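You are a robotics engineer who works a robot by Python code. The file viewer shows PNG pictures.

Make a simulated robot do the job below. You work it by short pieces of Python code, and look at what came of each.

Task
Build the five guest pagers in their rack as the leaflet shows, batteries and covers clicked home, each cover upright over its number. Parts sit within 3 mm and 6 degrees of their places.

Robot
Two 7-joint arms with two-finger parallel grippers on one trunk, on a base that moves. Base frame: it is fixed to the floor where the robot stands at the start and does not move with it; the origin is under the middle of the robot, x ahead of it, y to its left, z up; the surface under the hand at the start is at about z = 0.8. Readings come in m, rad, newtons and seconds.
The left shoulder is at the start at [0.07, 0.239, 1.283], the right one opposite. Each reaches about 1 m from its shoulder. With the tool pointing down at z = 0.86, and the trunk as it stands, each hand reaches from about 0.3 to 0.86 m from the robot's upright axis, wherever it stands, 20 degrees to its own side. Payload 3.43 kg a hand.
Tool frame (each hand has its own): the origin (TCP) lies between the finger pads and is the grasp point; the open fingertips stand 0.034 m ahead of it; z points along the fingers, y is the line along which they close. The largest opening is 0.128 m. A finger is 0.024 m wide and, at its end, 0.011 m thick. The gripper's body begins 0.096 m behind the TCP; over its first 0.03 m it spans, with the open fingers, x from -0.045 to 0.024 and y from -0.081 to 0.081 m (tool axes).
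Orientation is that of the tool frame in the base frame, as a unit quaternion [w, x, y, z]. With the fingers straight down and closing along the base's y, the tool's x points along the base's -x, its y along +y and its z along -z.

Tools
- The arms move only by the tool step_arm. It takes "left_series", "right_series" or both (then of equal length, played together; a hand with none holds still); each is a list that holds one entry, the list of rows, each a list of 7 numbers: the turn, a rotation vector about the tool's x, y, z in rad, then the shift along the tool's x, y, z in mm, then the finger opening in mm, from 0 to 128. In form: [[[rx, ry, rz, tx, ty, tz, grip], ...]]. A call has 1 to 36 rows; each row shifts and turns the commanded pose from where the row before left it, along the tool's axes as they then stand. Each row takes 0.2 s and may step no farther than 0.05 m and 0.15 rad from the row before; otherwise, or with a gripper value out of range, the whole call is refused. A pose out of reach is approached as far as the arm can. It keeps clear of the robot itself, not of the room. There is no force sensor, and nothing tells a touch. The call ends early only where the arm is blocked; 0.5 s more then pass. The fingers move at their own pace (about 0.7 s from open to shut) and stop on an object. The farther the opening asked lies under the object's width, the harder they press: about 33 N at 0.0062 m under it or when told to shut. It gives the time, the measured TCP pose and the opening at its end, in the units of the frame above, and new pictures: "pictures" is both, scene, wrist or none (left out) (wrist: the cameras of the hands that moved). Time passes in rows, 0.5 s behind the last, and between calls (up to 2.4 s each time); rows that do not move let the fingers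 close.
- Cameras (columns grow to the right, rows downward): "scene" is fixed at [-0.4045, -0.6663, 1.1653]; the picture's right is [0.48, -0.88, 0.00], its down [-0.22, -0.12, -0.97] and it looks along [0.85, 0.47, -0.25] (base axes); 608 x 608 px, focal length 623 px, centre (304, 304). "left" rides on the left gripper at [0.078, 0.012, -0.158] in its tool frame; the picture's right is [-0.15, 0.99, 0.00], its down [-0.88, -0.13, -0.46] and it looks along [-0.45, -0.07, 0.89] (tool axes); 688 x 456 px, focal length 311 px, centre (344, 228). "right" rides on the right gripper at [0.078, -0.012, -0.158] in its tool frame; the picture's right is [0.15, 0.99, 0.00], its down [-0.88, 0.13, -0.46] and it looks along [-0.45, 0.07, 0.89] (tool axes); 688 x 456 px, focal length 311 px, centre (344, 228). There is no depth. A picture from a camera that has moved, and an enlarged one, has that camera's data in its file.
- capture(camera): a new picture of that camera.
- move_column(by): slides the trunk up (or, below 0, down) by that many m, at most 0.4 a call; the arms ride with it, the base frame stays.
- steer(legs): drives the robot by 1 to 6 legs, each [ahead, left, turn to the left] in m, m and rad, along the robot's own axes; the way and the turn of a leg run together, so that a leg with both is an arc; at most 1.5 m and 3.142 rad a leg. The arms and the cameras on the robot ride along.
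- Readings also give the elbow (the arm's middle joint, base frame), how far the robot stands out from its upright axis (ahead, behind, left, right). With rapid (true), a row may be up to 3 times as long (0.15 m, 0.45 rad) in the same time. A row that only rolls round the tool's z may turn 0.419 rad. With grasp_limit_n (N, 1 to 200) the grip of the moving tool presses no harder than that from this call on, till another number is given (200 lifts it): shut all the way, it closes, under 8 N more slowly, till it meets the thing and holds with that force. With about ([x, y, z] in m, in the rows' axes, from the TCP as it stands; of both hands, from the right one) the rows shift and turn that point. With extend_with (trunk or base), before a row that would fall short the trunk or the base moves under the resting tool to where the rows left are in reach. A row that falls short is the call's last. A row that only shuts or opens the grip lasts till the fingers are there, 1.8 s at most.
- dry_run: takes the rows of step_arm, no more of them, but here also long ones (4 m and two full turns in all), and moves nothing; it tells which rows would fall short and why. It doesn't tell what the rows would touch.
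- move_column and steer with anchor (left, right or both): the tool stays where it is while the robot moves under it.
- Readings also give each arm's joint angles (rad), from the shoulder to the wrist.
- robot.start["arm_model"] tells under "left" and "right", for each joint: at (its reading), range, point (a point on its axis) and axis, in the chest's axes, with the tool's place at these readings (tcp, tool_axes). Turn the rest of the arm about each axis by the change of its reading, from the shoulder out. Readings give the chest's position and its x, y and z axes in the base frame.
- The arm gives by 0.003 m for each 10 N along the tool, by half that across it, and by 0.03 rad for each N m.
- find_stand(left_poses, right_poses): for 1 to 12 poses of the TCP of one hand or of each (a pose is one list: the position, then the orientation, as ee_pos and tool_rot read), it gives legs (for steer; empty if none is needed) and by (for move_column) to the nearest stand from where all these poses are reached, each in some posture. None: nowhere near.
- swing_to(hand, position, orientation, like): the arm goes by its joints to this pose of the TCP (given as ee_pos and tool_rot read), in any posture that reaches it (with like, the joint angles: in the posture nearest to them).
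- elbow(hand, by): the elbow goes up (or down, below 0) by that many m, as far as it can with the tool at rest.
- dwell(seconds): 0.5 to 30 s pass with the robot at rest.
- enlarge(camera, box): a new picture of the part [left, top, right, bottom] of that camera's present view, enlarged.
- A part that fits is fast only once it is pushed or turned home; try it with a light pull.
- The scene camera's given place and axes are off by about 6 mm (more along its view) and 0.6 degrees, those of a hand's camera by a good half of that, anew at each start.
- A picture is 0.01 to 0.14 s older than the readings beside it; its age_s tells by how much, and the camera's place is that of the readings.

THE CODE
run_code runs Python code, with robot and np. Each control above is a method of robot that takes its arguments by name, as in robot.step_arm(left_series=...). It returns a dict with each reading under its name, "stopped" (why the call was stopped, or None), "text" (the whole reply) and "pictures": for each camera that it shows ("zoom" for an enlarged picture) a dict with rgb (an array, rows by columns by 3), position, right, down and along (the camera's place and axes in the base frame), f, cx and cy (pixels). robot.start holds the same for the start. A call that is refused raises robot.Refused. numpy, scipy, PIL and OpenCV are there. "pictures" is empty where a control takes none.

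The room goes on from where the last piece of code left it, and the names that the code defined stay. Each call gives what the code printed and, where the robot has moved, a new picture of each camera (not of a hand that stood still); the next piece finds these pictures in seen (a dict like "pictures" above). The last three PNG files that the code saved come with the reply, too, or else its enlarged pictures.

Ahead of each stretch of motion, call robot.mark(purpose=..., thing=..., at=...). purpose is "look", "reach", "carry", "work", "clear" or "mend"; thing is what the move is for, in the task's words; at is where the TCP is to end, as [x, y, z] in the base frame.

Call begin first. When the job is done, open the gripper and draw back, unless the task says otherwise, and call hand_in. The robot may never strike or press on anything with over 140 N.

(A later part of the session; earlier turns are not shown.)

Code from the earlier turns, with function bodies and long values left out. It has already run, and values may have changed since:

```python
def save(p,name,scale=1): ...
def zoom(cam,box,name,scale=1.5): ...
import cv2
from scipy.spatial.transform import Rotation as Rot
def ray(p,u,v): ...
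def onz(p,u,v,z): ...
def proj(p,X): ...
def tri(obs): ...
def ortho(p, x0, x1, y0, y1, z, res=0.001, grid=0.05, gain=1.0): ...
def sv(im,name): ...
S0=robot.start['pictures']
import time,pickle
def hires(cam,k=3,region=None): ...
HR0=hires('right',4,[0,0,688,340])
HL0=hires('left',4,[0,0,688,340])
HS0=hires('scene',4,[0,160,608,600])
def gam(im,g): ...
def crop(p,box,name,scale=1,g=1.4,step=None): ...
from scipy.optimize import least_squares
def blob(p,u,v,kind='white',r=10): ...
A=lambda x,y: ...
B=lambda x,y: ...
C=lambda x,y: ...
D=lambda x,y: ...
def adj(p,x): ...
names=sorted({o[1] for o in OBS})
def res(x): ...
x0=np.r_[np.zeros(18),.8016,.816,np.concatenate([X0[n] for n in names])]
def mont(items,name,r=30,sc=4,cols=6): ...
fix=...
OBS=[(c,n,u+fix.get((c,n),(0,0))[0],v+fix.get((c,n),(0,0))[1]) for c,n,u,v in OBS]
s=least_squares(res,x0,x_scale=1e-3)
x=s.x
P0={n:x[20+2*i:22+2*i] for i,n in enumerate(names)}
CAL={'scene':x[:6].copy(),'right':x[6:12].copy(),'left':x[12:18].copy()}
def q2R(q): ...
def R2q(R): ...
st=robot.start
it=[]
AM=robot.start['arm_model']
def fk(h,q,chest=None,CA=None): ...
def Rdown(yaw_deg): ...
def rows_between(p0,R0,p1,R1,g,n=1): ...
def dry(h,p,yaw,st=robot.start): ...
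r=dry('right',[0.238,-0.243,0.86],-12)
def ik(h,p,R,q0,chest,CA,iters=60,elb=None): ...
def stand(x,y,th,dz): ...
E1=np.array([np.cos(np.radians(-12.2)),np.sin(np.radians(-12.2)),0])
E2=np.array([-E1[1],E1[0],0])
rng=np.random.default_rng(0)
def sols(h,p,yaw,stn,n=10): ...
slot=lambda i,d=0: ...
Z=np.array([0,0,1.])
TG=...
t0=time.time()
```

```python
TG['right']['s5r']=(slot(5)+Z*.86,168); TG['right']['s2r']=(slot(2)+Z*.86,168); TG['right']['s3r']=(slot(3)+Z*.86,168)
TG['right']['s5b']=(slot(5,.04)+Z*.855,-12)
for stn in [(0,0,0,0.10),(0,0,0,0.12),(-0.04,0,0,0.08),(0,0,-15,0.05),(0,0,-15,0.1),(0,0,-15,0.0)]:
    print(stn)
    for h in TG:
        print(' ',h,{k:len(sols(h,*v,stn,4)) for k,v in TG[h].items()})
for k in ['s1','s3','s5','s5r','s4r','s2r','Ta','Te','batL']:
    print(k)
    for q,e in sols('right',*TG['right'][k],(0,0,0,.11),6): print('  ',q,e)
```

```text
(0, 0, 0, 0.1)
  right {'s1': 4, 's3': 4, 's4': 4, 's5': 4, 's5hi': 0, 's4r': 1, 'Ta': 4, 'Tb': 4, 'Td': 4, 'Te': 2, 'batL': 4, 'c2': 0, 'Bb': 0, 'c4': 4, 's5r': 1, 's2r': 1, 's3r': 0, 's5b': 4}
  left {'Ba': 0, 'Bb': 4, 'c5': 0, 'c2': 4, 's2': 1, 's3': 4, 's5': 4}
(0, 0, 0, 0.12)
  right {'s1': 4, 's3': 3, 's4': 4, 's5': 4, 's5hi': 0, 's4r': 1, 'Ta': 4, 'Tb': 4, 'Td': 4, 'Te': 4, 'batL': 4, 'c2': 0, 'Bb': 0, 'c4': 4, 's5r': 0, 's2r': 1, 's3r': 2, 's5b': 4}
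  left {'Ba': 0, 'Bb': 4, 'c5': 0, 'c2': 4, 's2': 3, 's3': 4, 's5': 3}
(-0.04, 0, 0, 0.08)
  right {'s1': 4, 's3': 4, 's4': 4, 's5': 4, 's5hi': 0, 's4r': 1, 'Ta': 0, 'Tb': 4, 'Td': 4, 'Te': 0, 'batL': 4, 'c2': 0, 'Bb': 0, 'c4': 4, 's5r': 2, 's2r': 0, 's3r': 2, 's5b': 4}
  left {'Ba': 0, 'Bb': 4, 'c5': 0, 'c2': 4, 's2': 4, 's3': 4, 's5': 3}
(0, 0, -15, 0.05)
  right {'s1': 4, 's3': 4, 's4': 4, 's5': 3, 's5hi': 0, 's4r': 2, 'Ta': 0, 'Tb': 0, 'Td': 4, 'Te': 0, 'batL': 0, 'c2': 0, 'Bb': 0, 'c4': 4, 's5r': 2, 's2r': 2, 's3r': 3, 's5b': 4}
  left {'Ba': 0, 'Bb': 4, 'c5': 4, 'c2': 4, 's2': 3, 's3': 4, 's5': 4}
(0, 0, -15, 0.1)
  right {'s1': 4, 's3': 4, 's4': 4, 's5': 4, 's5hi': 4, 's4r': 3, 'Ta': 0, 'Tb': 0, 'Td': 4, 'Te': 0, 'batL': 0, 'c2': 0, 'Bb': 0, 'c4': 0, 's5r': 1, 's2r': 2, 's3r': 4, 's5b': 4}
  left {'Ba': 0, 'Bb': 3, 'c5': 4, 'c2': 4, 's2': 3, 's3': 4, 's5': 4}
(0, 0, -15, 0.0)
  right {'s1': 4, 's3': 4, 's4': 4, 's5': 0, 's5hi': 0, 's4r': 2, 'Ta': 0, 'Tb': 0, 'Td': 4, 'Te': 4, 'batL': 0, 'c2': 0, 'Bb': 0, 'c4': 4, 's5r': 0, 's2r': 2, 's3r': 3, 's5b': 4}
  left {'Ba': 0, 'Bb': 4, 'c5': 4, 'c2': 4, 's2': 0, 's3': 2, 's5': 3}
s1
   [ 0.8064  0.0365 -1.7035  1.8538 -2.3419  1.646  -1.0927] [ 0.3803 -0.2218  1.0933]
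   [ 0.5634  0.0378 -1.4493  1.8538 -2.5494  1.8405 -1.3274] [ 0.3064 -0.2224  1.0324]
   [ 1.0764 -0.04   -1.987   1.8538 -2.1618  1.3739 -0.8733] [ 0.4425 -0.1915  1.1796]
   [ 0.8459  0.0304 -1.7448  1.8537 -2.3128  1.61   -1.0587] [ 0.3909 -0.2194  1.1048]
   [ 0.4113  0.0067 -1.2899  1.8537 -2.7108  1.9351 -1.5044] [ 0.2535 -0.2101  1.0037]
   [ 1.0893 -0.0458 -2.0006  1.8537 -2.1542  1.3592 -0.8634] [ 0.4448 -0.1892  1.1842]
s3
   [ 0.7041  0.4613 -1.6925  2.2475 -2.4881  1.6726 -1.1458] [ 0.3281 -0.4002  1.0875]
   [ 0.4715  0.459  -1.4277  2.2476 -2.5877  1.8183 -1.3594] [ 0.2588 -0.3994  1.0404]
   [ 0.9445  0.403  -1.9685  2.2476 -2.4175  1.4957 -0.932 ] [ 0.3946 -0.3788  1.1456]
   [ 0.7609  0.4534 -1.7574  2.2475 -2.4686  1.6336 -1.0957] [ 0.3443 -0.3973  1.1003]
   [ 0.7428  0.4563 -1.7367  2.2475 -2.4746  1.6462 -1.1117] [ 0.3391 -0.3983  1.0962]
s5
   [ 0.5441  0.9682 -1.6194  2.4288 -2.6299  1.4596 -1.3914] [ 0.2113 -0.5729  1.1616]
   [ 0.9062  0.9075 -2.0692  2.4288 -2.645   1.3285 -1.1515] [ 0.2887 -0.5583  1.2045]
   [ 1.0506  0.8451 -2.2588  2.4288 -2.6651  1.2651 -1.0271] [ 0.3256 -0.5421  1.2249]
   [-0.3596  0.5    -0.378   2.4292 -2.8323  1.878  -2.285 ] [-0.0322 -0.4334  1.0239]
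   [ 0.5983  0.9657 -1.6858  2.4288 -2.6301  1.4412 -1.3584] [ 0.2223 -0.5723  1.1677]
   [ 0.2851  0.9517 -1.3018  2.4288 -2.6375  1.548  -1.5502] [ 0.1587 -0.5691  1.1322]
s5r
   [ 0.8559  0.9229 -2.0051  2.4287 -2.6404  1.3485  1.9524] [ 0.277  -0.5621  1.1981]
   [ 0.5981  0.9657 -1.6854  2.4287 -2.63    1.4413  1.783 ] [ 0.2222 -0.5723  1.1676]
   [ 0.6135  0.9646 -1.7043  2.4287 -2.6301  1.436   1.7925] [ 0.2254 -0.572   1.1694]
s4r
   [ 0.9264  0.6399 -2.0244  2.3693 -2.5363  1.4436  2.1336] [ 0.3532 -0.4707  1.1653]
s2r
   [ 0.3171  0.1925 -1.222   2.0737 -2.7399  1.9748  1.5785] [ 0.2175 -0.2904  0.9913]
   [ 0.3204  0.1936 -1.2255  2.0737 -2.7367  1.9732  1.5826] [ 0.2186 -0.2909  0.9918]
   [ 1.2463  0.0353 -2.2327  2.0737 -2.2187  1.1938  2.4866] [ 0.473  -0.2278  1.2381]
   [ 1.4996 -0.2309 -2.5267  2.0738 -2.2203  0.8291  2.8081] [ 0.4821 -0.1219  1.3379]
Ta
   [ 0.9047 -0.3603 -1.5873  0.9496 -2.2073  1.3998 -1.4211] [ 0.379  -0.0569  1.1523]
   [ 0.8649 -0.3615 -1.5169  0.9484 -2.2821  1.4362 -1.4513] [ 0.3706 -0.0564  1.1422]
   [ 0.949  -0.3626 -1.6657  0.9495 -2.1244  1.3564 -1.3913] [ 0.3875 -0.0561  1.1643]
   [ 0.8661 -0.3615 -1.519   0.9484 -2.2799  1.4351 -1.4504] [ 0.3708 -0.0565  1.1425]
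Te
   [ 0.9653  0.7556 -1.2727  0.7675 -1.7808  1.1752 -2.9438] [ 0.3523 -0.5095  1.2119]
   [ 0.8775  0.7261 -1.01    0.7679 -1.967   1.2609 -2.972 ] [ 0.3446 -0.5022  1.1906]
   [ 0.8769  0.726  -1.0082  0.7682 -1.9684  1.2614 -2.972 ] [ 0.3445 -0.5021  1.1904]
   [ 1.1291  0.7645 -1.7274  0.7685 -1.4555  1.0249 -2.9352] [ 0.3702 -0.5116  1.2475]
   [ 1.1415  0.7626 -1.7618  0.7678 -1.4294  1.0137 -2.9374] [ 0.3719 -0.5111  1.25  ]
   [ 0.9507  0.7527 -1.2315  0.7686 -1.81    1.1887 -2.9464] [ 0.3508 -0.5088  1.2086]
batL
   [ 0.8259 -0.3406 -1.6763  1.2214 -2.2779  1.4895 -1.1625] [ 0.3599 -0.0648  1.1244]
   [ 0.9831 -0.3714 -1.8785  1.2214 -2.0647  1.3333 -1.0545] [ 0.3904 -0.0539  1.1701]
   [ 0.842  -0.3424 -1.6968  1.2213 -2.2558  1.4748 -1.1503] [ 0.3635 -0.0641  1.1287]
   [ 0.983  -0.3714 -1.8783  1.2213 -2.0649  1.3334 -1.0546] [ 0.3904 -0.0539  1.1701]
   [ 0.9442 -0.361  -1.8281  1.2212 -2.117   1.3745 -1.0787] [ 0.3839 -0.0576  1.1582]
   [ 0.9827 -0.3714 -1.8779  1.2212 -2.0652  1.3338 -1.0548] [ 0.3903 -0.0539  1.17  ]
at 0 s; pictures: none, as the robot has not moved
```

```python
from scipy.spatial import ConvexHull
from scipy.ndimage import map_coordinates
def rr(L,W,r,n=6):
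    P=[]
    for k,(sx,sy) in enumerate([(1,1),(-1,1),(-1,-1),(1,-1)]):
        a=np.linspace(0,np.pi/2,n)+k*np.pi/2
        P.append(np.c_[sx*(L/2-r)+r*np.cos(a),sy*(W/2-r)+r*np.sin(a)])
    return np.vstack(P)
def prism(L,W,H,r,bt,bb):
    V=[]
    for a in np.linspace(0,np.pi/2,4):
        for z,i in ((bb*(1-np.sin(a)),bb*(1-np.cos(a))),(H-bt*(1-np.sin(a)),bt*(1-np.cos(a)))):
            p=rr(L-2*i,W-2*i,max(r-i,1e-4)); V.append(np.c_[p,np.full(len(p),z)])
    return np.vstack(V)
def Rz(deg): return Rot.from_euler('z',deg,degrees=True).as_matrix()
def place(V,x,y,z,yaw): return V@Rz(yaw).T+[x,y,z]
def sample(im,uv):
    return np.stack([map_coordinates(im[...,c],[uv[...,1]-.5,uv[...,0]-.5],order=1,mode='nearest',output=float) for c in range(3)],-1)
def edge_search(p,pts,nrm,rng_,score):
    s=np.arange(-rng_,rng_+.01,.5)
    uv=pts[:,None,:]+s[None,:,None]*nrm[:,None,:]
    tan=np.c_[-nrm[:,1],nrm[:,0]]
    c=sum(sample(p['rgb'],uv+tan[:,None,:]*k) for k in(-1.5,0,1.5))/3
    g=score(c[:,4:],c[:,:-4]); ss=s[2:-2]
    gw=g*(1-0.3*(ss/rng_)**2)
    i=gw.argmax(1); gm=g[np.arange(len(i)),i]
    idx=np.clip(i[:,None]+np.arange(-3,4),0,len(ss)-1); w=np.clip(np.take_along_axis(g,idx,1)-.5*gm[:,None],0,None)+1e-9
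    off=(ss[idx]*w).sum(1)/w.sum(1)
    H,W=p['rgb'].shape[:2]
    ok=(pts[:,0]>rng_)&(pts[:,0]<W-rng_)&(pts[:,1]>rng_)&(pts[:,1]<H-rng_)&(c.sum(-1).min(1)>0)
    return off,gm*ok
sc_dark=lambda o,i: np.log(o.mean(-1)+10)-np.log(i.mean(-1)+10)
def chroma(c): 
    n=c/(c.sum(-1,keepdims=True)+15); return np.linalg.norm(n-n.mean(-1,keepdims=True)-[.015,.012,-.027],axis=-1)
sc_col=lambda o,i: 2*(chroma(i)-chroma(o))
sc_any=lambda o,i: np.linalg.norm(np.log(o+10)-np.log(i+10),axis=-1)/1.7
def hull_samples(uv,step):
    h=ConvexHull(uv).vertices; I=[];J=[];T=[]
    a=uv[h];b=uv[np.roll(h,-1)]; l=np.linalg.norm(b-a,axis=1); cs=np.r_[0,np.cumsum(l)]
    s=np.arange(0,cs[-1],step); k=np.searchsorted(cs,s,side='right')-1
    t=(s-cs[k])/l[k]; d=(b-a)[k]/l[k,None]
    return h[k],np.roll(h,-1)[k],t[:,None],np.c_[d[:,1],-d[:,0]]
def silfit(model,x0,views,score,ranges=(14,7,4),thr=.08,prior=None,maskf=None,step=5):
    # model(x)-> list of vertex arrays ; views: list of (pic, index of object)
    x=np.array(x0,float)
    for rg in ranges:
        Vs=model(x); data=[]
        for p,k in views:
            uv=proj(p,Vs[k]); I,J,T,N=hull_samples(uv,step); pts=uv[I]*(1-T)+uv[J]*T
            off,g=edge_search(p,pts,N,rg,score); ok=g>thr
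            if maskf is not None: ok&=maskf(p,pts)
            data.append((p,k,I[ok],J[ok],T[ok],N[ok],(pts+N*off[:,None])[ok]))
        def f(x):
            Vs=model(x); r=[]
            for p,k,I,J,T,N,Q in data:
                uv=proj(p,Vs[k]); r.append(((uv[I]*(1-T)+uv[J]*T-Q)*N).sum(1))
            if prior is not None: r.append(prior(x))
            return np.concatenate(r)
        s=least_squares(f,x,loss='cauchy',f_scale=max(rg/5,.8),x_scale='jac'); x=s.x
    return x,data,np.median(np.abs(s.fun))
def showfit(model,x,data,name,size=380,cols=4):
    Vs=model(x); tiles=[]
    for p,k,I,J,T,N,Q in data:
        uv=proj(p,Vs[k]); c=(uv.min(0)+uv.max(0))/2; r=(uv.max(0)-uv.min(0)).max()/2*1.15; sc=size/(2*r)
        M=np.array([[sc,0,-sc*(c[0]-r)+.5*sc-.5],[0,sc,-sc*(c[1]-r)+.5*sc-.5]])
        t=gam(cv2.warpAffine(p['rgb'],M,(size,size),flags=cv2.INTER_CUBIC),1.5).copy()
        h=ConvexHull(uv).vertices
        cv2.polylines(t,[(((uv[h]-c+r)*sc-.5)*16).astype(np.int32)],True,(255,0,255),1,cv2.LINE_AA,4)
        for q in Q: cv2.circle(t,tuple(int(a) for a in (q-c+r)*sc),1,(0,255,255),-1)
        tiles.append(t)
    cols=min(cols,len(tiles))
    while len(tiles)%cols: tiles.append(np.zeros_like(tiles[0]))
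    im=np.vstack([np.hstack(tiles[i:i+cols]) for i in range(0,len(tiles),cols)])
    if name: sv(im,name)
    return im
cS,cR,cL=adj(HS0,CAL['scene']),adj(HR0,CAL['right']),adj(HL0,CAL['left'])
ZT=0.8043
T0={'Ta':(.467,.261,160),'Tb':(.484,.166,-22),'Tc':(.489,.006,65),'Td':(.27,-.384,-12),'Te':(.668,-.541,168)}
def mT(x): 
    V=prism(x[0],x[1],x[2],x[3],.001,.002); return [place(V,x[5+3*i],x[6+3*i],x[4],x[7+3*i]) for i in range(5)]
x0=np.r_[.114,.054,.011,.007,ZT,np.array(list(T0.values())).ravel()]
xT,dat,e=silfit(mT,x0,[(cS,i) for i in range(5)]+[(cR,i) for i in(0,1,2,4)],sc_dark,ranges=(25,14,7,4),thr=.2)
print(xT,e); showfit(mT,xT,dat,'a.png',300,5)
C0={'c1':(.502,-.189,-49),'c2':(.64,.223,-10),'c3':(.591,-.093,-7),'c4':(.648,.034,-20),'c5':(.829,.139,-2)}
def mC(x): 
    V=prism(x[0],x[1],x[2],x[3],x[20],.002); return [place(V,x[5+3*i],x[6+3*i],x[4],x[7+3*i]) for i in range(5)]
x0=np.r_[.12,.06,.02,.008,ZT,np.array(list(C0.values())).ravel(),.004]
xC,dat,e=silfit(mC,x0,[(cS,i) for i in range(5)]+[(cR,i) for i in(0,1,2)]+[(cL,i) for i in(1,2,3,4)],sc_col,ranges=(25,14,7,4),thr=.08)
print(xC,e); showfit(mC,xC,dat,'b.png',300,4)
```

```text
[  0.1093   0.0505   0.0099   0.0059   0.8048   0.4639   0.264  159.928    0.4887   0.168  -21.8968   0.4933   0.0056  65.6559   0.2699  -0.393   -5.4389
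   0.6726  -0.5395 167.846 ] 0.21817052796950898
[  0.1167   0.0573   0.0164   0.0077   0.8038   0.5023  -0.1902 -49.6739   0.6356   0.2256 -10.3155   0.5927  -0.0927  -7.3802   0.6474   0.0361 -20.0281
   0.8263   0.14    -2.2475   0.0026] 0.3162958339992739
at 0 s; pictures: a.png, b.png
```

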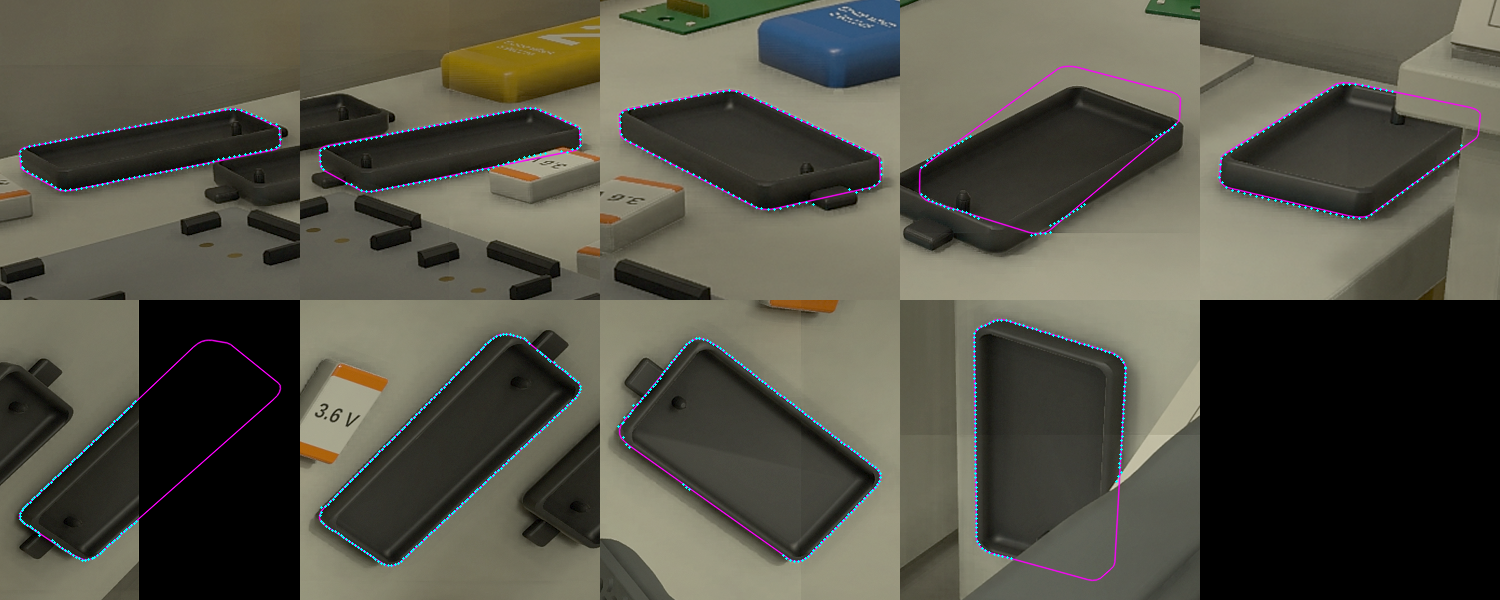

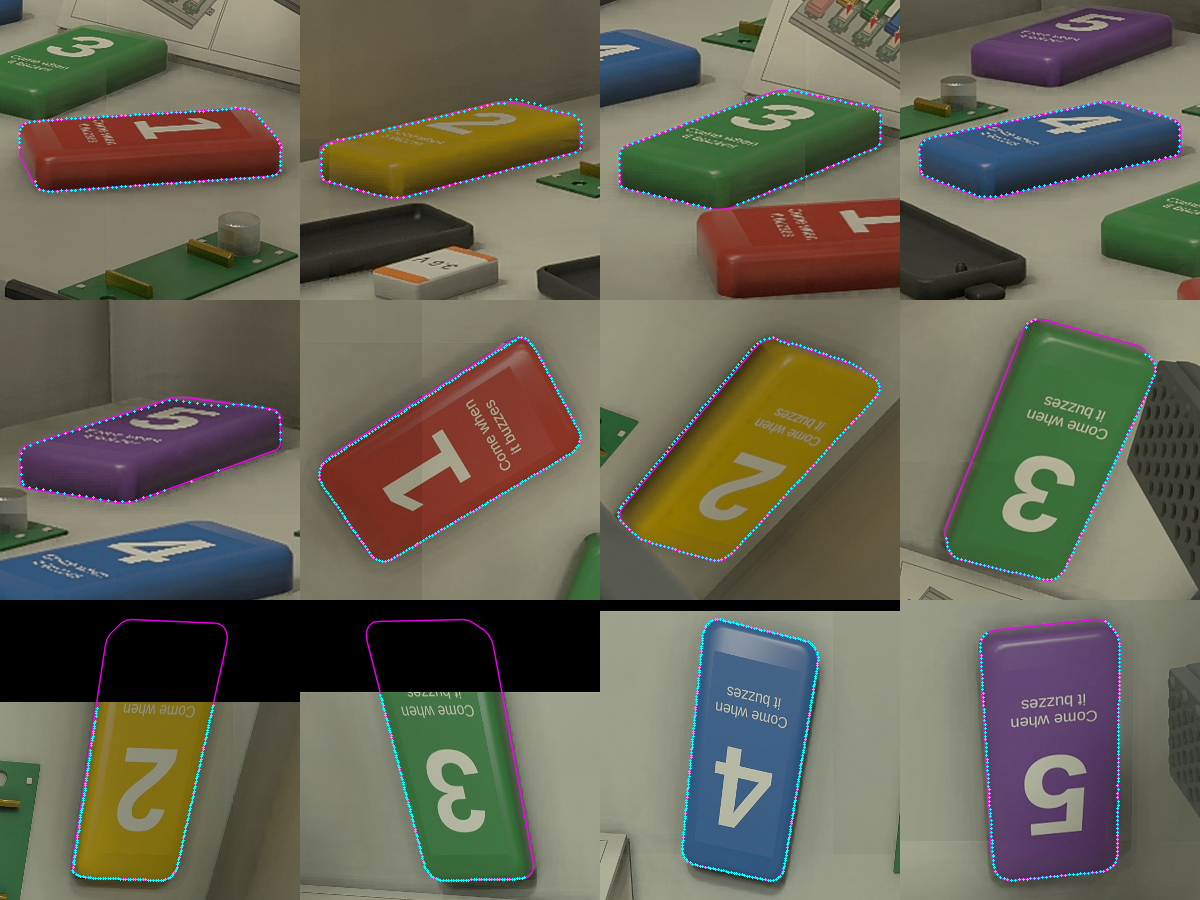

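```python
VT=prism(.1093,.0505,.010,.006,.001,.002); VC=prism(.1167,.0573,.0164,.0077,.0026,.002)
PT={k:xT[5+3*i:8+3*i].copy() for i,k in enumerate(T0)}; PC={k:xC[5+3*i:8+3*i].copy() for i,k in enumerate(C0)}
m=lambda x:[place(VT,x[0],x[1],ZT+.0004,x[2])]
x,dat,e=silfit(m,[.266,-.395,-12],[(cS,0)],sc_dark,ranges=(40,25,14,7,4),thr=.2); print(x,e); PT['Td']=x; im1=showfit(m,x,dat,None,300)
# battery top corners from the pictures
for nm,c in [('batL',A(212,157)),('bat2',A(716,146)),('bat3',A(815,231)),('bat4',B(555,178)),('bat5',B(1032,312))]: print(nm,onz(cS,*c,ZT+.0105))
B0={'batL':(.362,.262,0),'bat2':(.475,.102,-7),'bat3':(.408,0,1),'bat4':(.566,-.304,-28),'bat5':(.515,-.485,38)}
for k,c in zip(B0,[A(212,157),A(716,146),A(815,231),B(555,178),B(1032,312)]): B0[k]=(*onz(cS,*c,ZT+.0105)[:2],B0[k][2])
def mB(x): 
    V=prism(x[0],x[1],x[2],.0015,.001,.001); return [place(V,x[4+3*i],x[5+3*i],x[3],x[6+3*i]) for i in range(5)]
x0=np.r_[.044,.028,.0105,ZT,np.array(list(B0.values())).ravel()]
xB,dat,e=silfit(mB,x0,[(cS,i) for i in range(5)]+[(cR,i) for i in(1,2,3,4)],sc_any,ranges=(10,7,4),thr=.08,step=3)
print(xB,e); im2=showfit(mB,xB,dat,'a.png',300,5)
PB={k:xB[4+3*i:7+3*i].copy() for i,k in enumerate(B0)}
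def orthoL(p,c,yaw,z,hx,hy,res=.0002,g=1.5,grid=.01):
    # local frame: up=+x(local), left=+y(local)
    H=int(2*hx/res);W=int(2*hy/res)
    X,Y=np.meshgrid(hx-(np.arange(H)+.5)*res,hy-(np.arange(W)+.5)*res,indexing='ij')
    P=np.stack([X,Y,0*X],-1)@Rz(yaw).T+[c[0],c[1],z]
    uv=proj(p,P); im=gam(cv2.remap(p['rgb'],(uv[...,0]-.5).astype('float32'),(uv[...,1]-.5).astype('float32'),cv2.INTER_CUBIC),g).copy()
    if grid:
        for x in np.arange(-int(hx/grid),int(hx/grid)+1)*grid:
            r=int((hx-x)/res); cv2.putText(im,'%d'%round(x*1000),(2,r+4),0,.35,(0,255,255),1)
            for y in np.arange(-int(hy/grid),int(hy/grid)+1)*grid: cv2.circle(im,(int((hy-y)/res),r),1,(0,255,255),-1)
        for y in np.arange(-int(hy/grid),int(hy/grid)+1)*grid: cv2.putText(im,'%d'%round(y*1000),(int((hy-y)/res)-8,10),0,.35,(0,255,255),1)
    return im
PBd={}
for k,n in (('Ba','a'),('Bb','b'),('Bc','c'),('Bd','D'),('Be','e')):
    N=(P0[n+'NL']+P0[n+'NR'])/2; F=(P0[n+'FL']+P0[n+'FR'])/2; PBd[k]=np.r_[(N+F)/2,np.degrees(np.arctan2(*(F-N)[::-1]))]; print(k,PBd[k],np.linalg.norm(F-N))
sv(np.hstack([orthoL(cL,PBd['Bb'],PBd['Bb'][2],ZT+.0017,.06,.03,.00015),orthoL(cR,PBd['Bd'],PBd['Bd'][2],ZT+.0017,.06,.03,.00015),orthoL(cR,PT['Tc'],PT['Tc'][2],ZT+.0104,.06,.03,.00015,g=2.2)]),'b.png')
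zoom('scene',[428,385,494,435],'c.png',1.6)
```

```text
[  0.2533  -0.3943 -14.428 ] 0.17806092840962387
batL [0.3702 0.2682 0.8148]
bat2 [0.478  0.1037 0.8148]
bat3 [0.4124 0.0019 0.8148]
bat4 [ 0.5708 -0.3022  0.8148]
bat5 [ 0.5188 -0.4845  0.8148]
[  0.0434   0.0278   0.011    0.8043   0.3708   0.2605 -18.0069   0.4767   0.1015  -8.5394   0.4107   0.0001   2.4977   0.5694  -0.303  -27.2135   0.5175
  -0.4843  39.672 ] 0.4313563008886673
Ba [ 0.8051  0.0031 -8.6652] 0.0856541404307823
Bb [  0.6738   0.1398 -12.4669] 0.08614196451784355
Bc [  0.3867  -0.2667 -16.8475] 0.08549891166398199
Bd [ 0.4658 -0.3867  9.0701] 0.08590350277091259
Be [  0.3864  -0.4762 -10.2482] 0.08590518909537805
at 0 s; pictures: a.png, b.png, c.png
```

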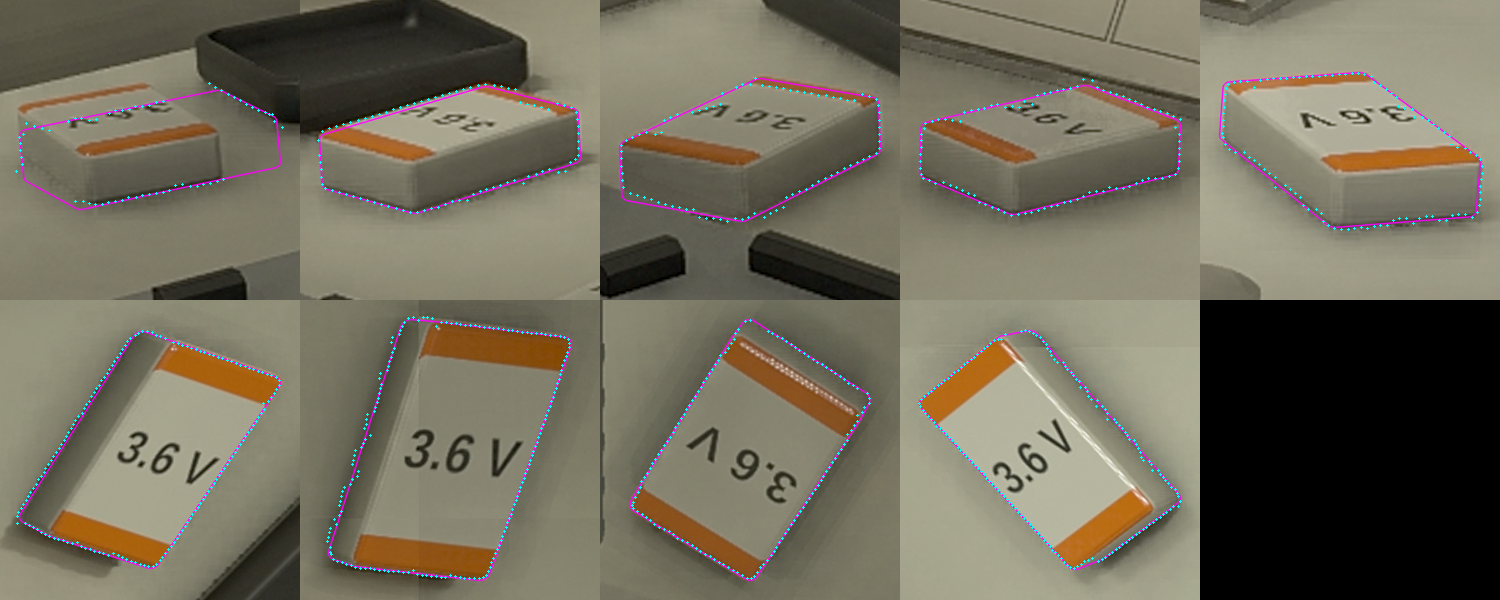

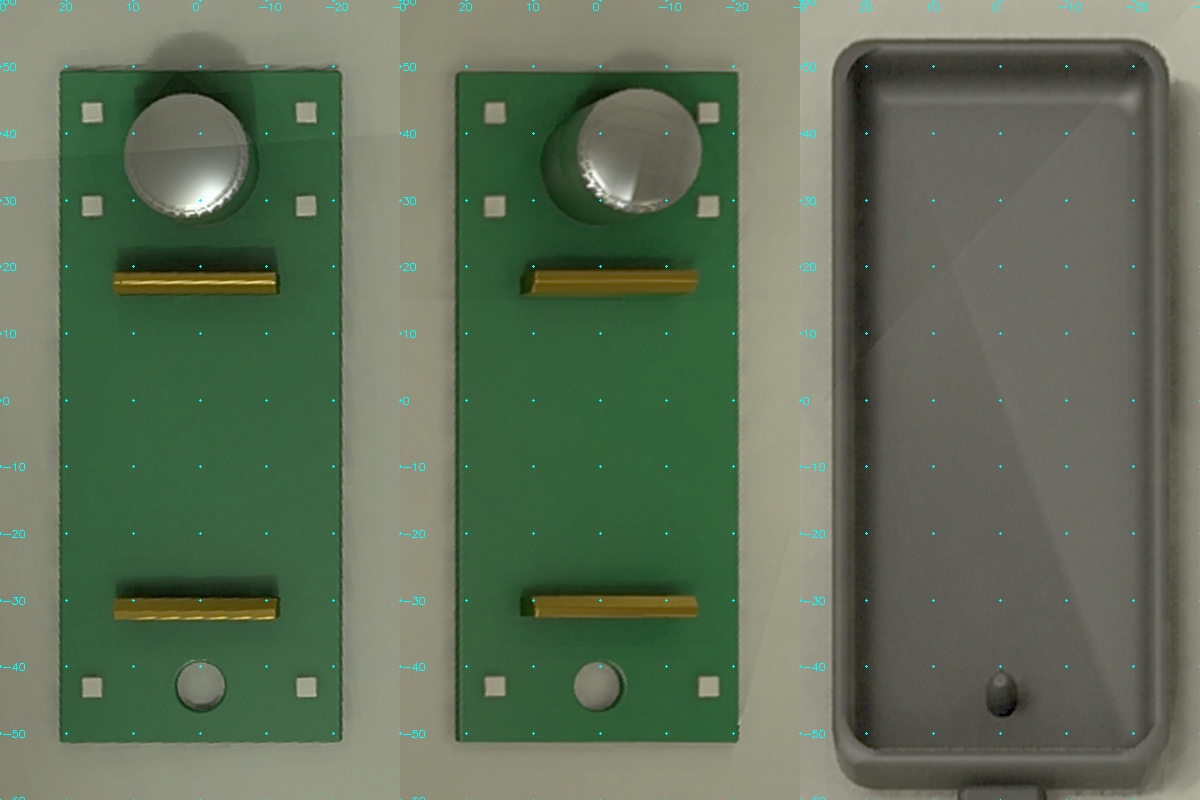

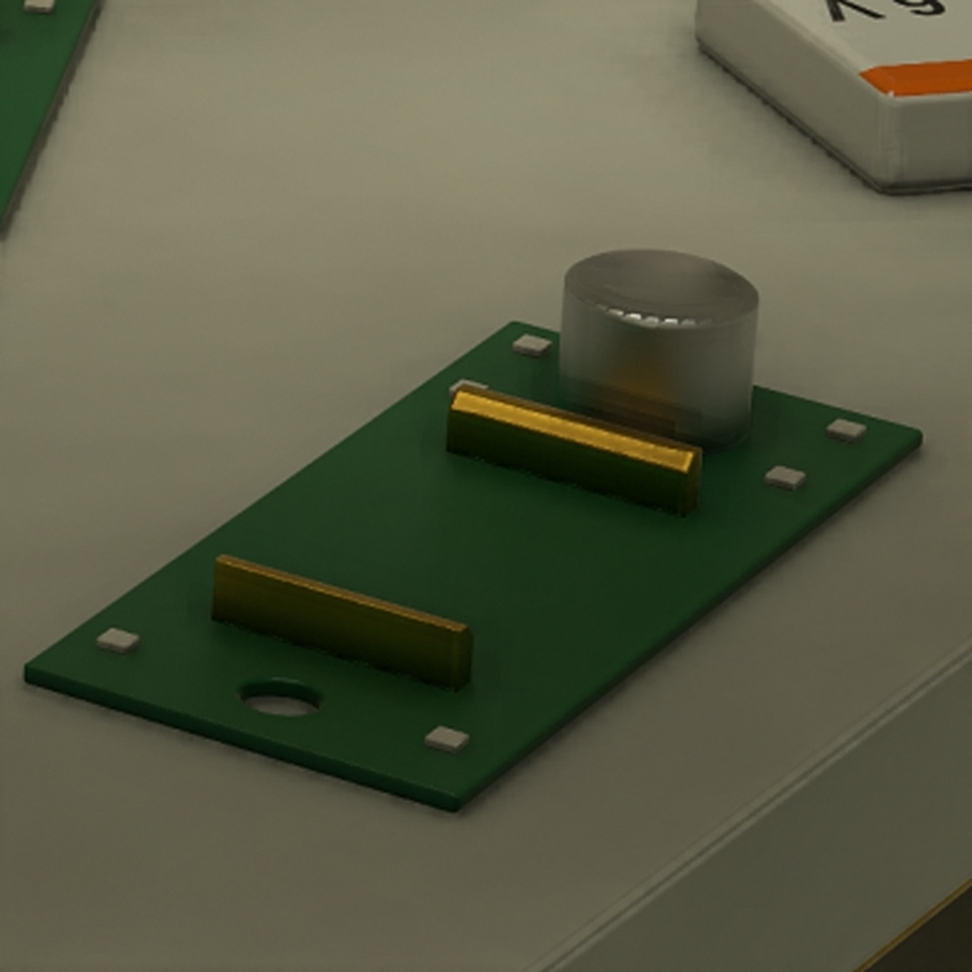

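```python
VB=prism(.0436,.0279,.011,.0015,.001,.001)
m=lambda x:[place(VB,x[0],x[1],ZT,x[2])]
x,dat,e=silfit(m,[.3702,.2682,68],[(cS,0)],sc_any,ranges=(8,6,4),thr=.08,step=3); print(x,e); PB['batL']=x; showfit(m,x,dat,'c.png',400)
# motor top of board e from the enlarged picture
zp=adj(robot.enlarge(camera='scene',box=[428,385,494,435])['pictures']['zoom'],CAL['scene'])
def height_at(p,u,v,xy):
    o,d=ray(p,u,v); t=((np.array(xy)-o[:2])@d[:2])/(d[:2]@d[:2]); return (o+d*t)
b=PBd['Be']; loc=lambda x,y:(Rz(b[2])@[x,y,0])[:2]+b[:2]
print('motor top',height_at(zp,661/1.6,288/1.6,loc(.035,0)),loc(.035,0))
print('clip top',height_at(zp,467/1.6,626/1.6,loc(-.032,-.012)),'clip foot',height_at(zp,460/1.6,690/1.6,loc(-.0325,-.012)))
print('board corner top',height_at(zp,457/1.6,797/1.6,loc(-.051,-.021)),'bottom',height_at(zp,457/1.6,812/1.6,loc(-.051,-.021)))
dots=np.array([(P0[f'd{i}l']+P0[f'd{i}r'])/2 for i in range(1,6)]); d=dots[0]-dots[4]
RY=np.degrees(np.arctan2(d[1],d[0]))-90; print('rack yaw',RY,np.linalg.norm(d)/4); DC=dots.mean(0); ZR=0.8204
sv(np.hstack([orthoL(cS,dots[4]-.03*E1[:2],RY,ZR,.08,.045,.00017,g=2),orthoL(cR,dots[0]-.03*E1[:2],RY,ZR,.08,.045,.00017,g=2)]),'a.png')
# leaflet plane: bottom corners and top corners
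print('BL',tri([(cS,*C(1126,298)),(cL,994,420)]))
BR=onz(cS,*B(975,250),ZT+.003); print('BR',BR)
s0=adj(S0['scene'],CAL['scene'])
for uv,base in (((527,200),BR),((336,188),tri([(cS,*C(1126,298)),(cL,994,420)])[0])):
    o,dd=ray(s0,*uv); t=((base-o)@E2)/(dd@E2); X=o+dd*t; print('top',X,X@E1,X@E2,'base e1',base@E1)
print('shelf corner', tri([(cS,*B(1332,133)),(cR,56,592)]), 'shelf foot',onz(cS,*B(1398,605),.7))
```

```text
[ 0.3698  0.2685 66.7351] 0.4356265562268372
motor top [ 0.4208 -0.4824  0.8193] [ 0.4208 -0.4825]
clip top [ 0.3528 -0.4826  0.8122] clip foot [ 0.3523 -0.4825  0.8062]
board corner top [ 0.3324 -0.4877  0.8055] bottom [ 0.3325 -0.4878  0.8041]
rack yaw -12.241674232928332 0.08992348935531273
BL (array([ 0.6753, -0.0396,  0.8082]), [np.float64(0.0009179164423204284), np.float64(0.000917916442320297)])
BR [ 0.5889 -0.4499  0.8073]
top [ 0.732  -0.4808  1.0683] 0.8170641541118241 -0.3152680071158284 base e1 0.6706673293566864
top [ 0.821  -0.0711  1.0695] 0.8174561068530878 0.10401227772157452 base e1 0.6684494432553157
shelf corner (array([ 0.5345, -0.563 ,  0.879 ]), [np.float64(0.005112709801960662), np.float64(0.005112709801961017)]) shelf foot [ 0.6071 -0.5949  0.7   ]
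at 0 s; pictures: c.png, a.png
```

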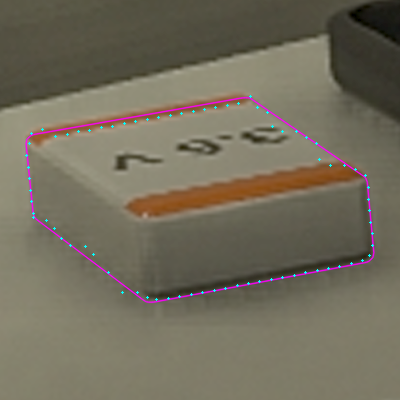

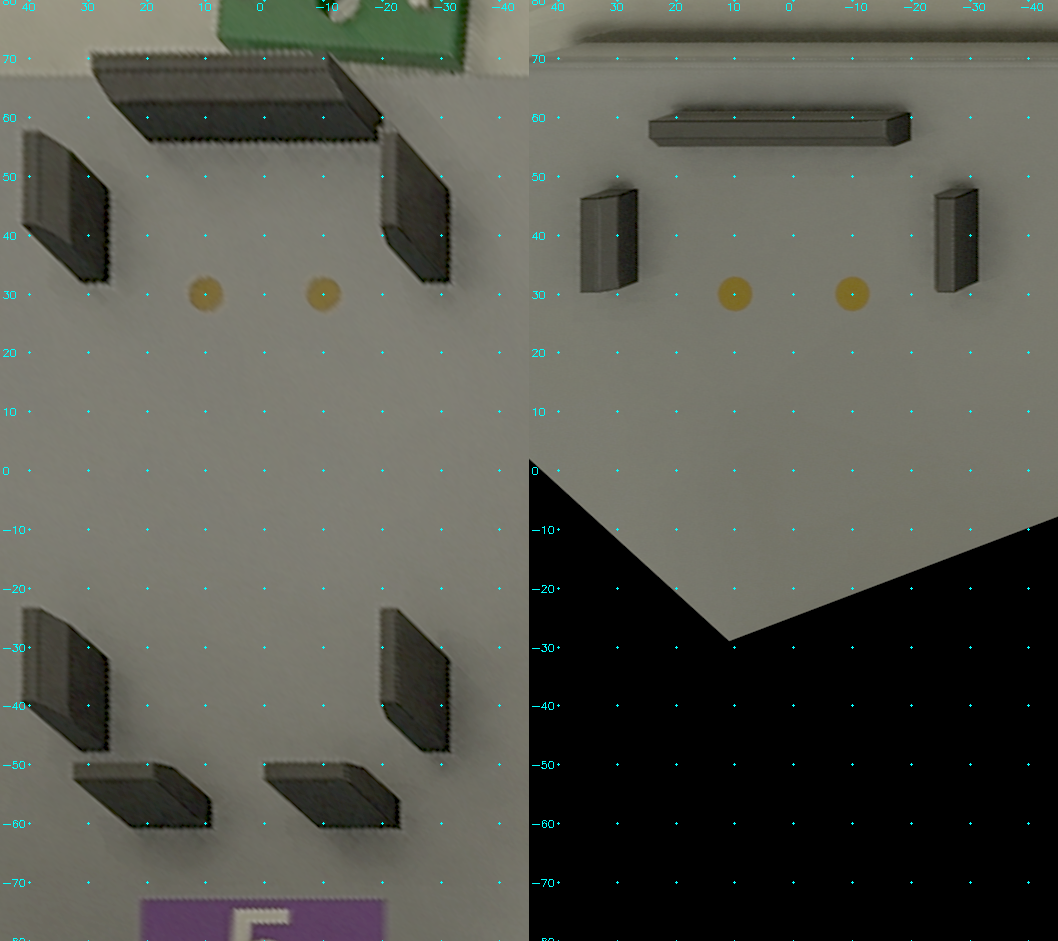

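```python
crop(HR0,[0,450,700,1368],'a.png',1.1,1.5,100)
crop(HS0,[1900,650,2432,1850],'b.png',.9,1.5,100)
```

```text
at 0 s; pictures: a.png, b.png
```

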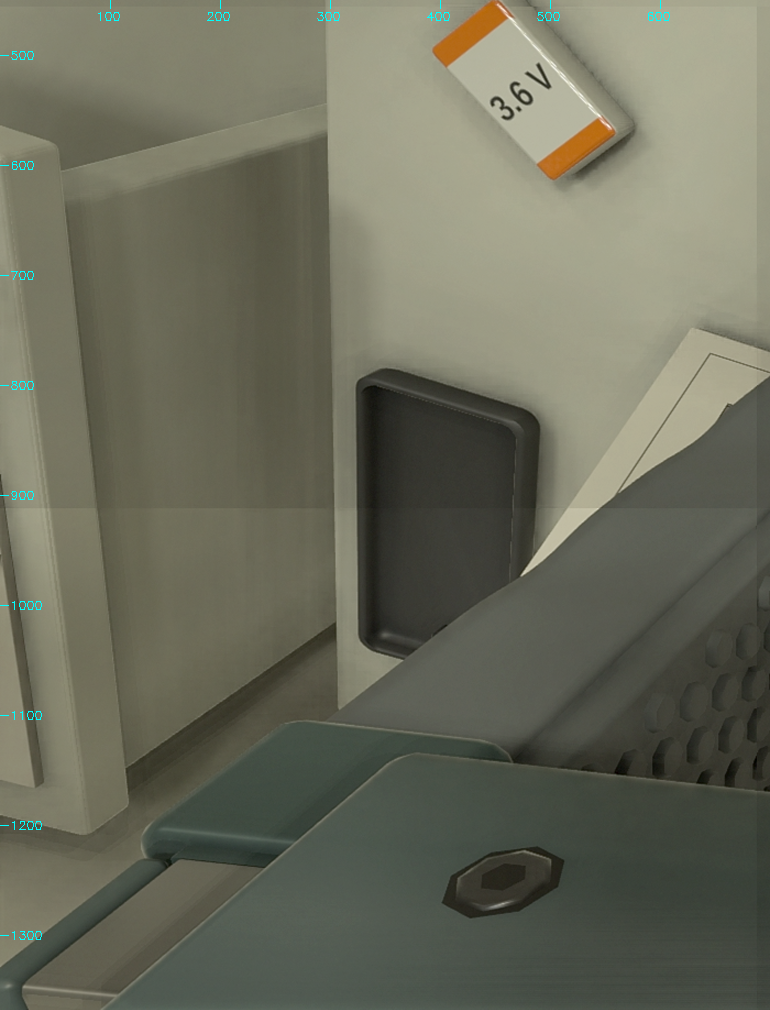

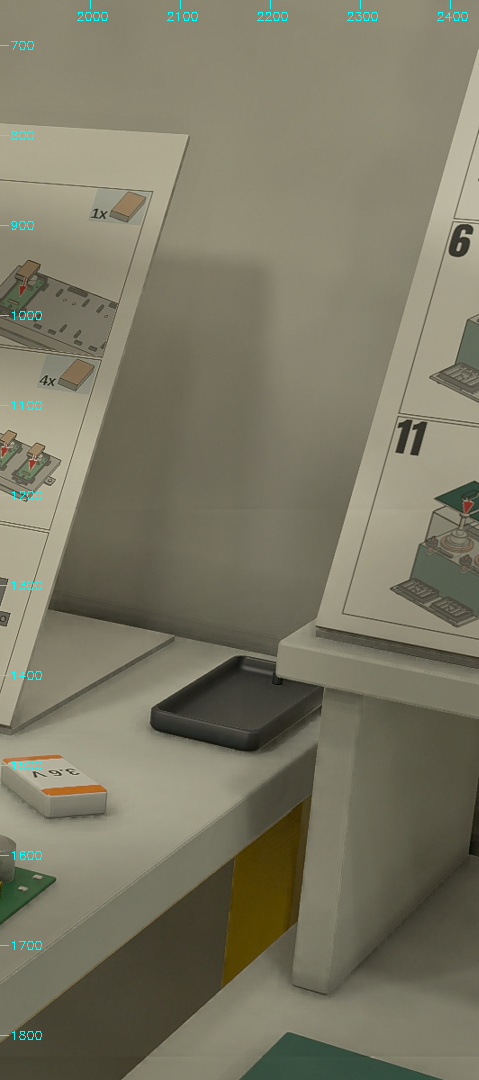

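```python
X,e=tri([(cS,1900+278/.9,650+670/.9),(cR,58/1.1,450+147/1.1)]); print('shelf lower corner',X,e,X@E1,X@E2)
X2=height_at(cS,1900+278/.9,650+644/.9,X[:2]); print('shelf top',X2)
for uv in ((41/1.1,450+785/1.1),(2,450+555/1.1)):
    Y=onz(cR,*uv,X2[2]+.003); print('other leaflet foot edge',Y,Y@E1,Y@E2)
Y=onz(cS,1900+317/.9,650+636/.9,X2[2]); print('other leaflet BL',Y,Y@E1,Y@E2)
e2=Y@E2
for uv in ((1900+400/.9,650+350/.9),(1900+478/.9,650+52/.9)):
    o,dd=ray(cS,*uv); t=(e2-o@E2)/(dd@E2); X=o+dd*t; print('edge',X,X@E1)
p=np.r_[PT['Te'][:2],0]; print('Te',p@E1,p@E2)
for k in ('Ta','Tb'): p=np.r_[PT[k][:2],0]; print(k,p@E1,p@E2)
p=np.r_[PC['c2'][:2],0]; print('c2',p@E1,p@E2)
# gripper body size from the scene picture
pr=np.array(robot.start['right_ee_pos'])
for nm,uv,xx in [('body right low',(366,147),-.024),('body right up',(363,118),-.024),('body left low',(278,146),-.024),('body left up',(278,118),-.024)]:
    o,dd=ray(s0,*uv); t=(pr[0]+xx-o[0])/dd[0]; print(nm,o+dd*t-pr)
zoom('scene',[215,85,385,245],'a.png',1.7)
```

```text
shelf lower corner [ 0.5333 -0.5666  0.8699] [np.float64(0.0009606278150764151), np.float64(0.0009606278150765438)] 0.6410337844114303 -0.4411088913058561
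shelf top [ 0.5333 -0.5662  0.8817]
other leaflet foot edge [ 0.7306 -0.6192  0.8847] 0.844934778243055 -0.4507985971932437
other leaflet foot edge [ 0.6477 -0.6028  0.8847] 0.7604150887941338 -0.4522793694038971
other leaflet BL [ 0.5524 -0.5788  0.8817] 0.6622670072242443 -0.4489632545061296
edge [ 0.6177 -0.5929  0.9921] 0.7290413625764539
edge [ 0.6768 -0.6057  1.1131] 0.7894749490492958
Te 0.7714058726582075 -0.3852179895470263
Ta 0.39760427928445863 0.35602159733313876
Tb 0.44220751936955677 0.26746258959277264
c2 0.5735285748687198 0.3548426844374258
body right low [-0.024  -0.0891  0.1025]
body right up [-0.024  -0.0833  0.143 ]
body left low [-0.024   0.0602  0.1034]
body left up [-0.024   0.0597  0.1455]
at 0 s; pictures: a.png
```

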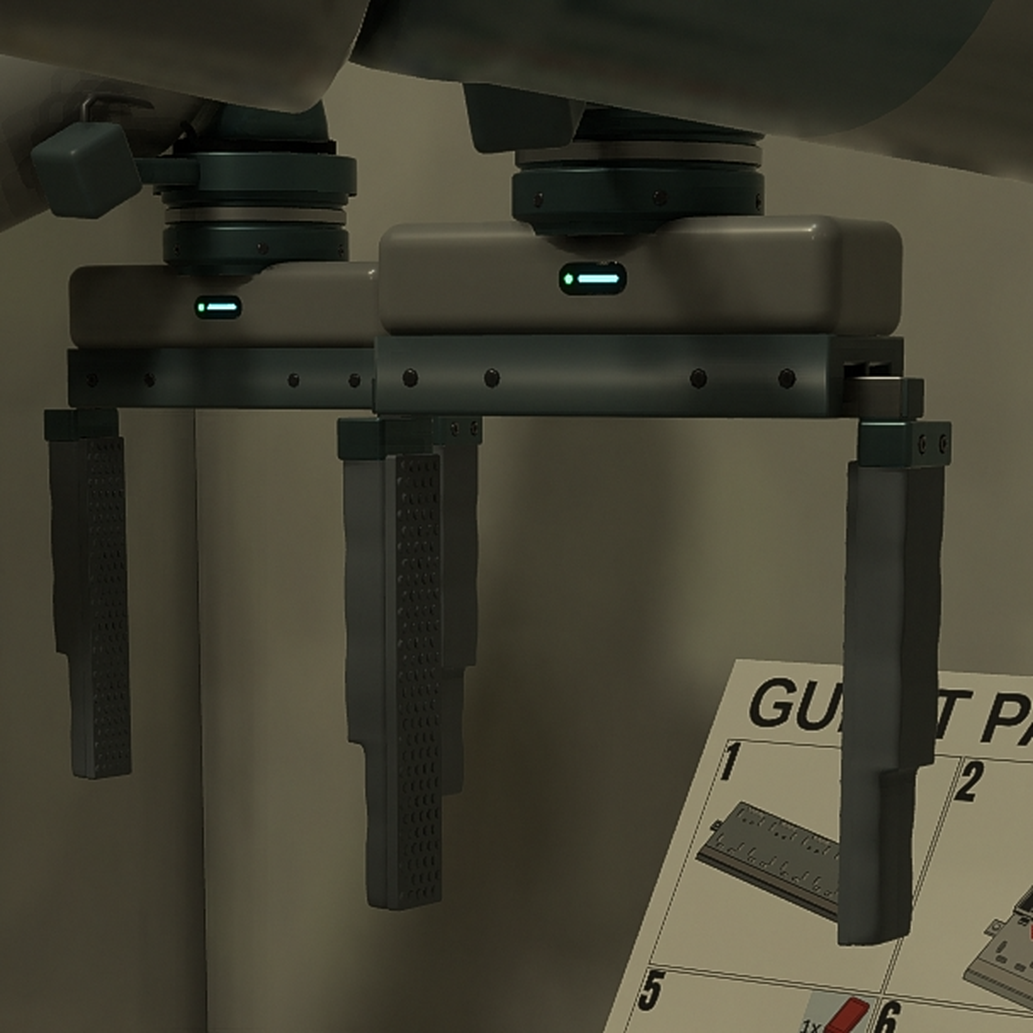

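```python
from scipy.spatial.transform import Slerp
E1=Rz(RY)[:,0];E2=Rz(RY)[:,1]
def slot(i,dx=0,dy=0): return np.r_[DC,0]+E2*(0.09*(3-i)+dy)+E1*(dx-0.030)
ST={}; CMD={}; GR={'left':128.,'right':128.}; LOG=[]
def upd(r):
    for k,v in r.items():
        if k not in('pictures','text'): ST[k]=v
    LOG.append({k:v for k,v in r.items() if k not in('pictures','text')})
def meas(h): return np.array(ST[h+'_ee_pos'],float),q2R(ST[h+'_tool_rot'])
def sync(h): CMD[h]=meas(h)
def yawof(R): return np.degrees(np.arctan2(-R[1,0],-R[0,0]))
def rep(h):
    p,R=meas(h); c=CMD[h]
    print(f"t={ST['t']} {h} pos",p,'yaw %.2f'%yawof(R),'z',R[:,2],'grip',ST[h+'_grip_width'],'| meas-cmd mm',np.round((p-c[0])*1000,1),'rot',np.round(np.degrees(Rot.from_matrix(R@c[1].T).as_rotvec()),2))
    print('   q',ST[h+'_joint angles'],'elbow',ST[h+'_elbow'],'chest',ST['chest position'],'stopped',ST['stopped'])
def plan(h,wps,v=.042,w=.135,blend=.03,ramp=2.0,start=None,g0=None):
    # wps: list of (pos,R,grip[,speed]); grip is asked for all along the leg that leads to the waypoint
    p0,R0=start if start is not None else CMD[h]
    P=[np.array(p0,float)]+[np.array(a[0],float) for a in wps]; Rs=[R0]+[a[1] for a in wps]
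    dp=[];dR=[];dg=[];dv=[];u=[]
    for i in range(len(wps)):
        n=200; t=(np.arange(n)+(0 if i==0 else 1))/(n-1 if i==0 else n)
        dp.append(P[i]+np.outer(t,P[i+1]-P[i])); u.append(i+t); dg+= [wps[i][2]]*n; dv+=[wps[i][3] if len(wps[i])>3 else v]*n
    dp=np.vstack(dp);u=np.concatenate(u);dv=np.array(dv)
    for i in range(1,len(wps)):
        l0=np.linalg.norm(P[i]-P[i-1]);l1=np.linalg.norm(P[i+1]-P[i]); b=min(blend,.45*l0,.45*l1)
        if b<1e-4: continue
        a0=i-b/l0;a1=i+b/l1; m=(u>a0)&(u<a1); t=np.where(u[m]<i,(u[m]-a0)/(i-a0)*.5,.5+(u[m]-i)/(a1-i)*.5)[:,None]
        A_=P[i]+(P[i-1]-P[i])*b/l0;B_=P[i]+(P[i+1]-P[i])*b/l1
        dp[m]=(1-t)**2*A_+2*t*(1-t)*P[i]+t**2*B_
    sl=Slerp(np.arange(len(Rs)),Rot.from_matrix(np.array(Rs))); dR=sl(np.clip(u,0,len(wps)))
    ds=np.maximum(np.linalg.norm(np.diff(dp,axis=0),axis=1)/dv[1:],(dR[1:]*dR[:-1].inv()).magnitude()/w)+1e-9
    s=np.r_[0,np.cumsum(ds)]; S=s[-1]
    n=max(int(np.ceil(S+ramp*min(1,S)*.75)),1)
    k=np.arange(n)+.5; sp=np.minimum(1,np.minimum(k,n-k)/ramp+.12)
    while sp.sum()<S: n+=1;k=np.arange(n)+.5; sp=np.minimum(1,np.minimum(k,n-k)/ramp+.12)
    sk=np.cumsum(sp)/sp.sum()*S; uk=np.interp(sk,s,u); uk[-1]=len(wps)
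    out=[]
    for a,sv_ in zip(uk,sk):
        out.append((np.array([np.interp(a,u,dp[:,j]) for j in range(3)]),sl([min(a,len(wps))]).as_matrix()[0],float(wps[min(int(a-1e-9),len(wps)-1)][2])))
    return out
def torows(start,poses):
    p,R=start; rows=[]
    for p1,R1,g in poses:
        rows.append([*map(float,Rot.from_matrix(R.T@R1).as_rotvec()),*map(float,R.T@(p1-p)*1000),float(g)]); p,R=p1,R1
    return rows
def check(h,poses,start=None):
    rows=torows(start or CMD[h],poses)
    while len(rows)>36: poses=poses[1::2]+([poses[-1]] if len(poses)%2 else []); rows=torows(start or CMD[h],poses)
    return robot.dry_run(**{h+'_series':[rows]})['text']
def run(h,poses,test=True,**kw):
    if test:
        t=check(h,poses)
        if 'every row is in reach' not in t: print('NOT RUN:',t); raise RuntimeError('dry run')
    for i in range(0,len(poses),36):
        ch=poses[i:i+36]
        r=robot.step_arm(**{h+'_series':[torows(CMD[h],ch)]},**kw); upd(r); CMD[h]=(ch[-1][0].copy(),ch[-1][1].copy()); GR[h]=ch[-1][2]
        if r['stopped']: print('STOPPED',r['text']); rep(h); raise RuntimeError('stopped')
    rep(h); return r
def hold(poses_or_h,g,n=1):
    p,R=CMD[poses_or_h] if isinstance(poses_or_h,str) else poses_or_h[-1][:2]
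    return [(p.copy(),R.copy(),g)]*n
def mark(purpose,thing,at): robot.mark(purpose=purpose,thing=thing,at=[float(a) for a in at])
upd(robot.start)
mark('reach','tray for pager 1',[*PT['Tb'][:2],.84])
r=robot.move_column(by=0.115); upd(r); print(r['text']); sync('left');sync('right')
for k,z in (('Tb',.9),('Ta',.87)):
    print(k,check('right',plan('right',[([.46,.0,.97],Rdown(-15),64),([*PT[k][:2],z],Rdown(-21),64),([*PT[k][:2],.84],Rdown(-21),64)])))
```

```text
t: 2.1
left_ee_pos: [0.7324, 0.0701, 1.1691]
left_tool_rot: [-0.002, 0.0, 1.0, 0.001]
left_grip_width: 0.128
left_joint angles: [1.243, 0.12, -0.824, 1.162, 0.927, -2.023, 0.761]
left_elbow: [0.4796, 0.266, 1.2762]
right_ee_pos: [0.4809, -0.207, 1.1706]
right_tool_rot: [-0.002, -0.001, 1.0, 0.001]
right_grip_width: 0.1281
right_joint angles: [1.321, 0.789, -1.213, 2.222, -1.606, 1.817, -1.744]
right_elbow: [0.3874, -0.5214, 1.328]
trunk travel left (down, up): [-0.878, 0.062]
robot x, y, heading: [-0.0021, 0.0004, 0.002]
stands out: [0.791, 0.299, 0.352, 0.602]
chest position: [0.0071, -0.0026, 1.3956]
chest axes: [[1.0, 0.0, -0.0049], [0.0, 1.0, 0.001], [0.0049, -0.001, 1.0]]
Tb every row is in reach
Ta right hand would fall short: row 15 (row 15: the arm would meet the robot's body; short by 0.009 m and 0.0 rad; the last pose is in reach with the trunk moved by -0.05 m; with extend_with the robot looks for a place from which the rows are in reach)
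at 2 s; pictures: scene, right, left
```

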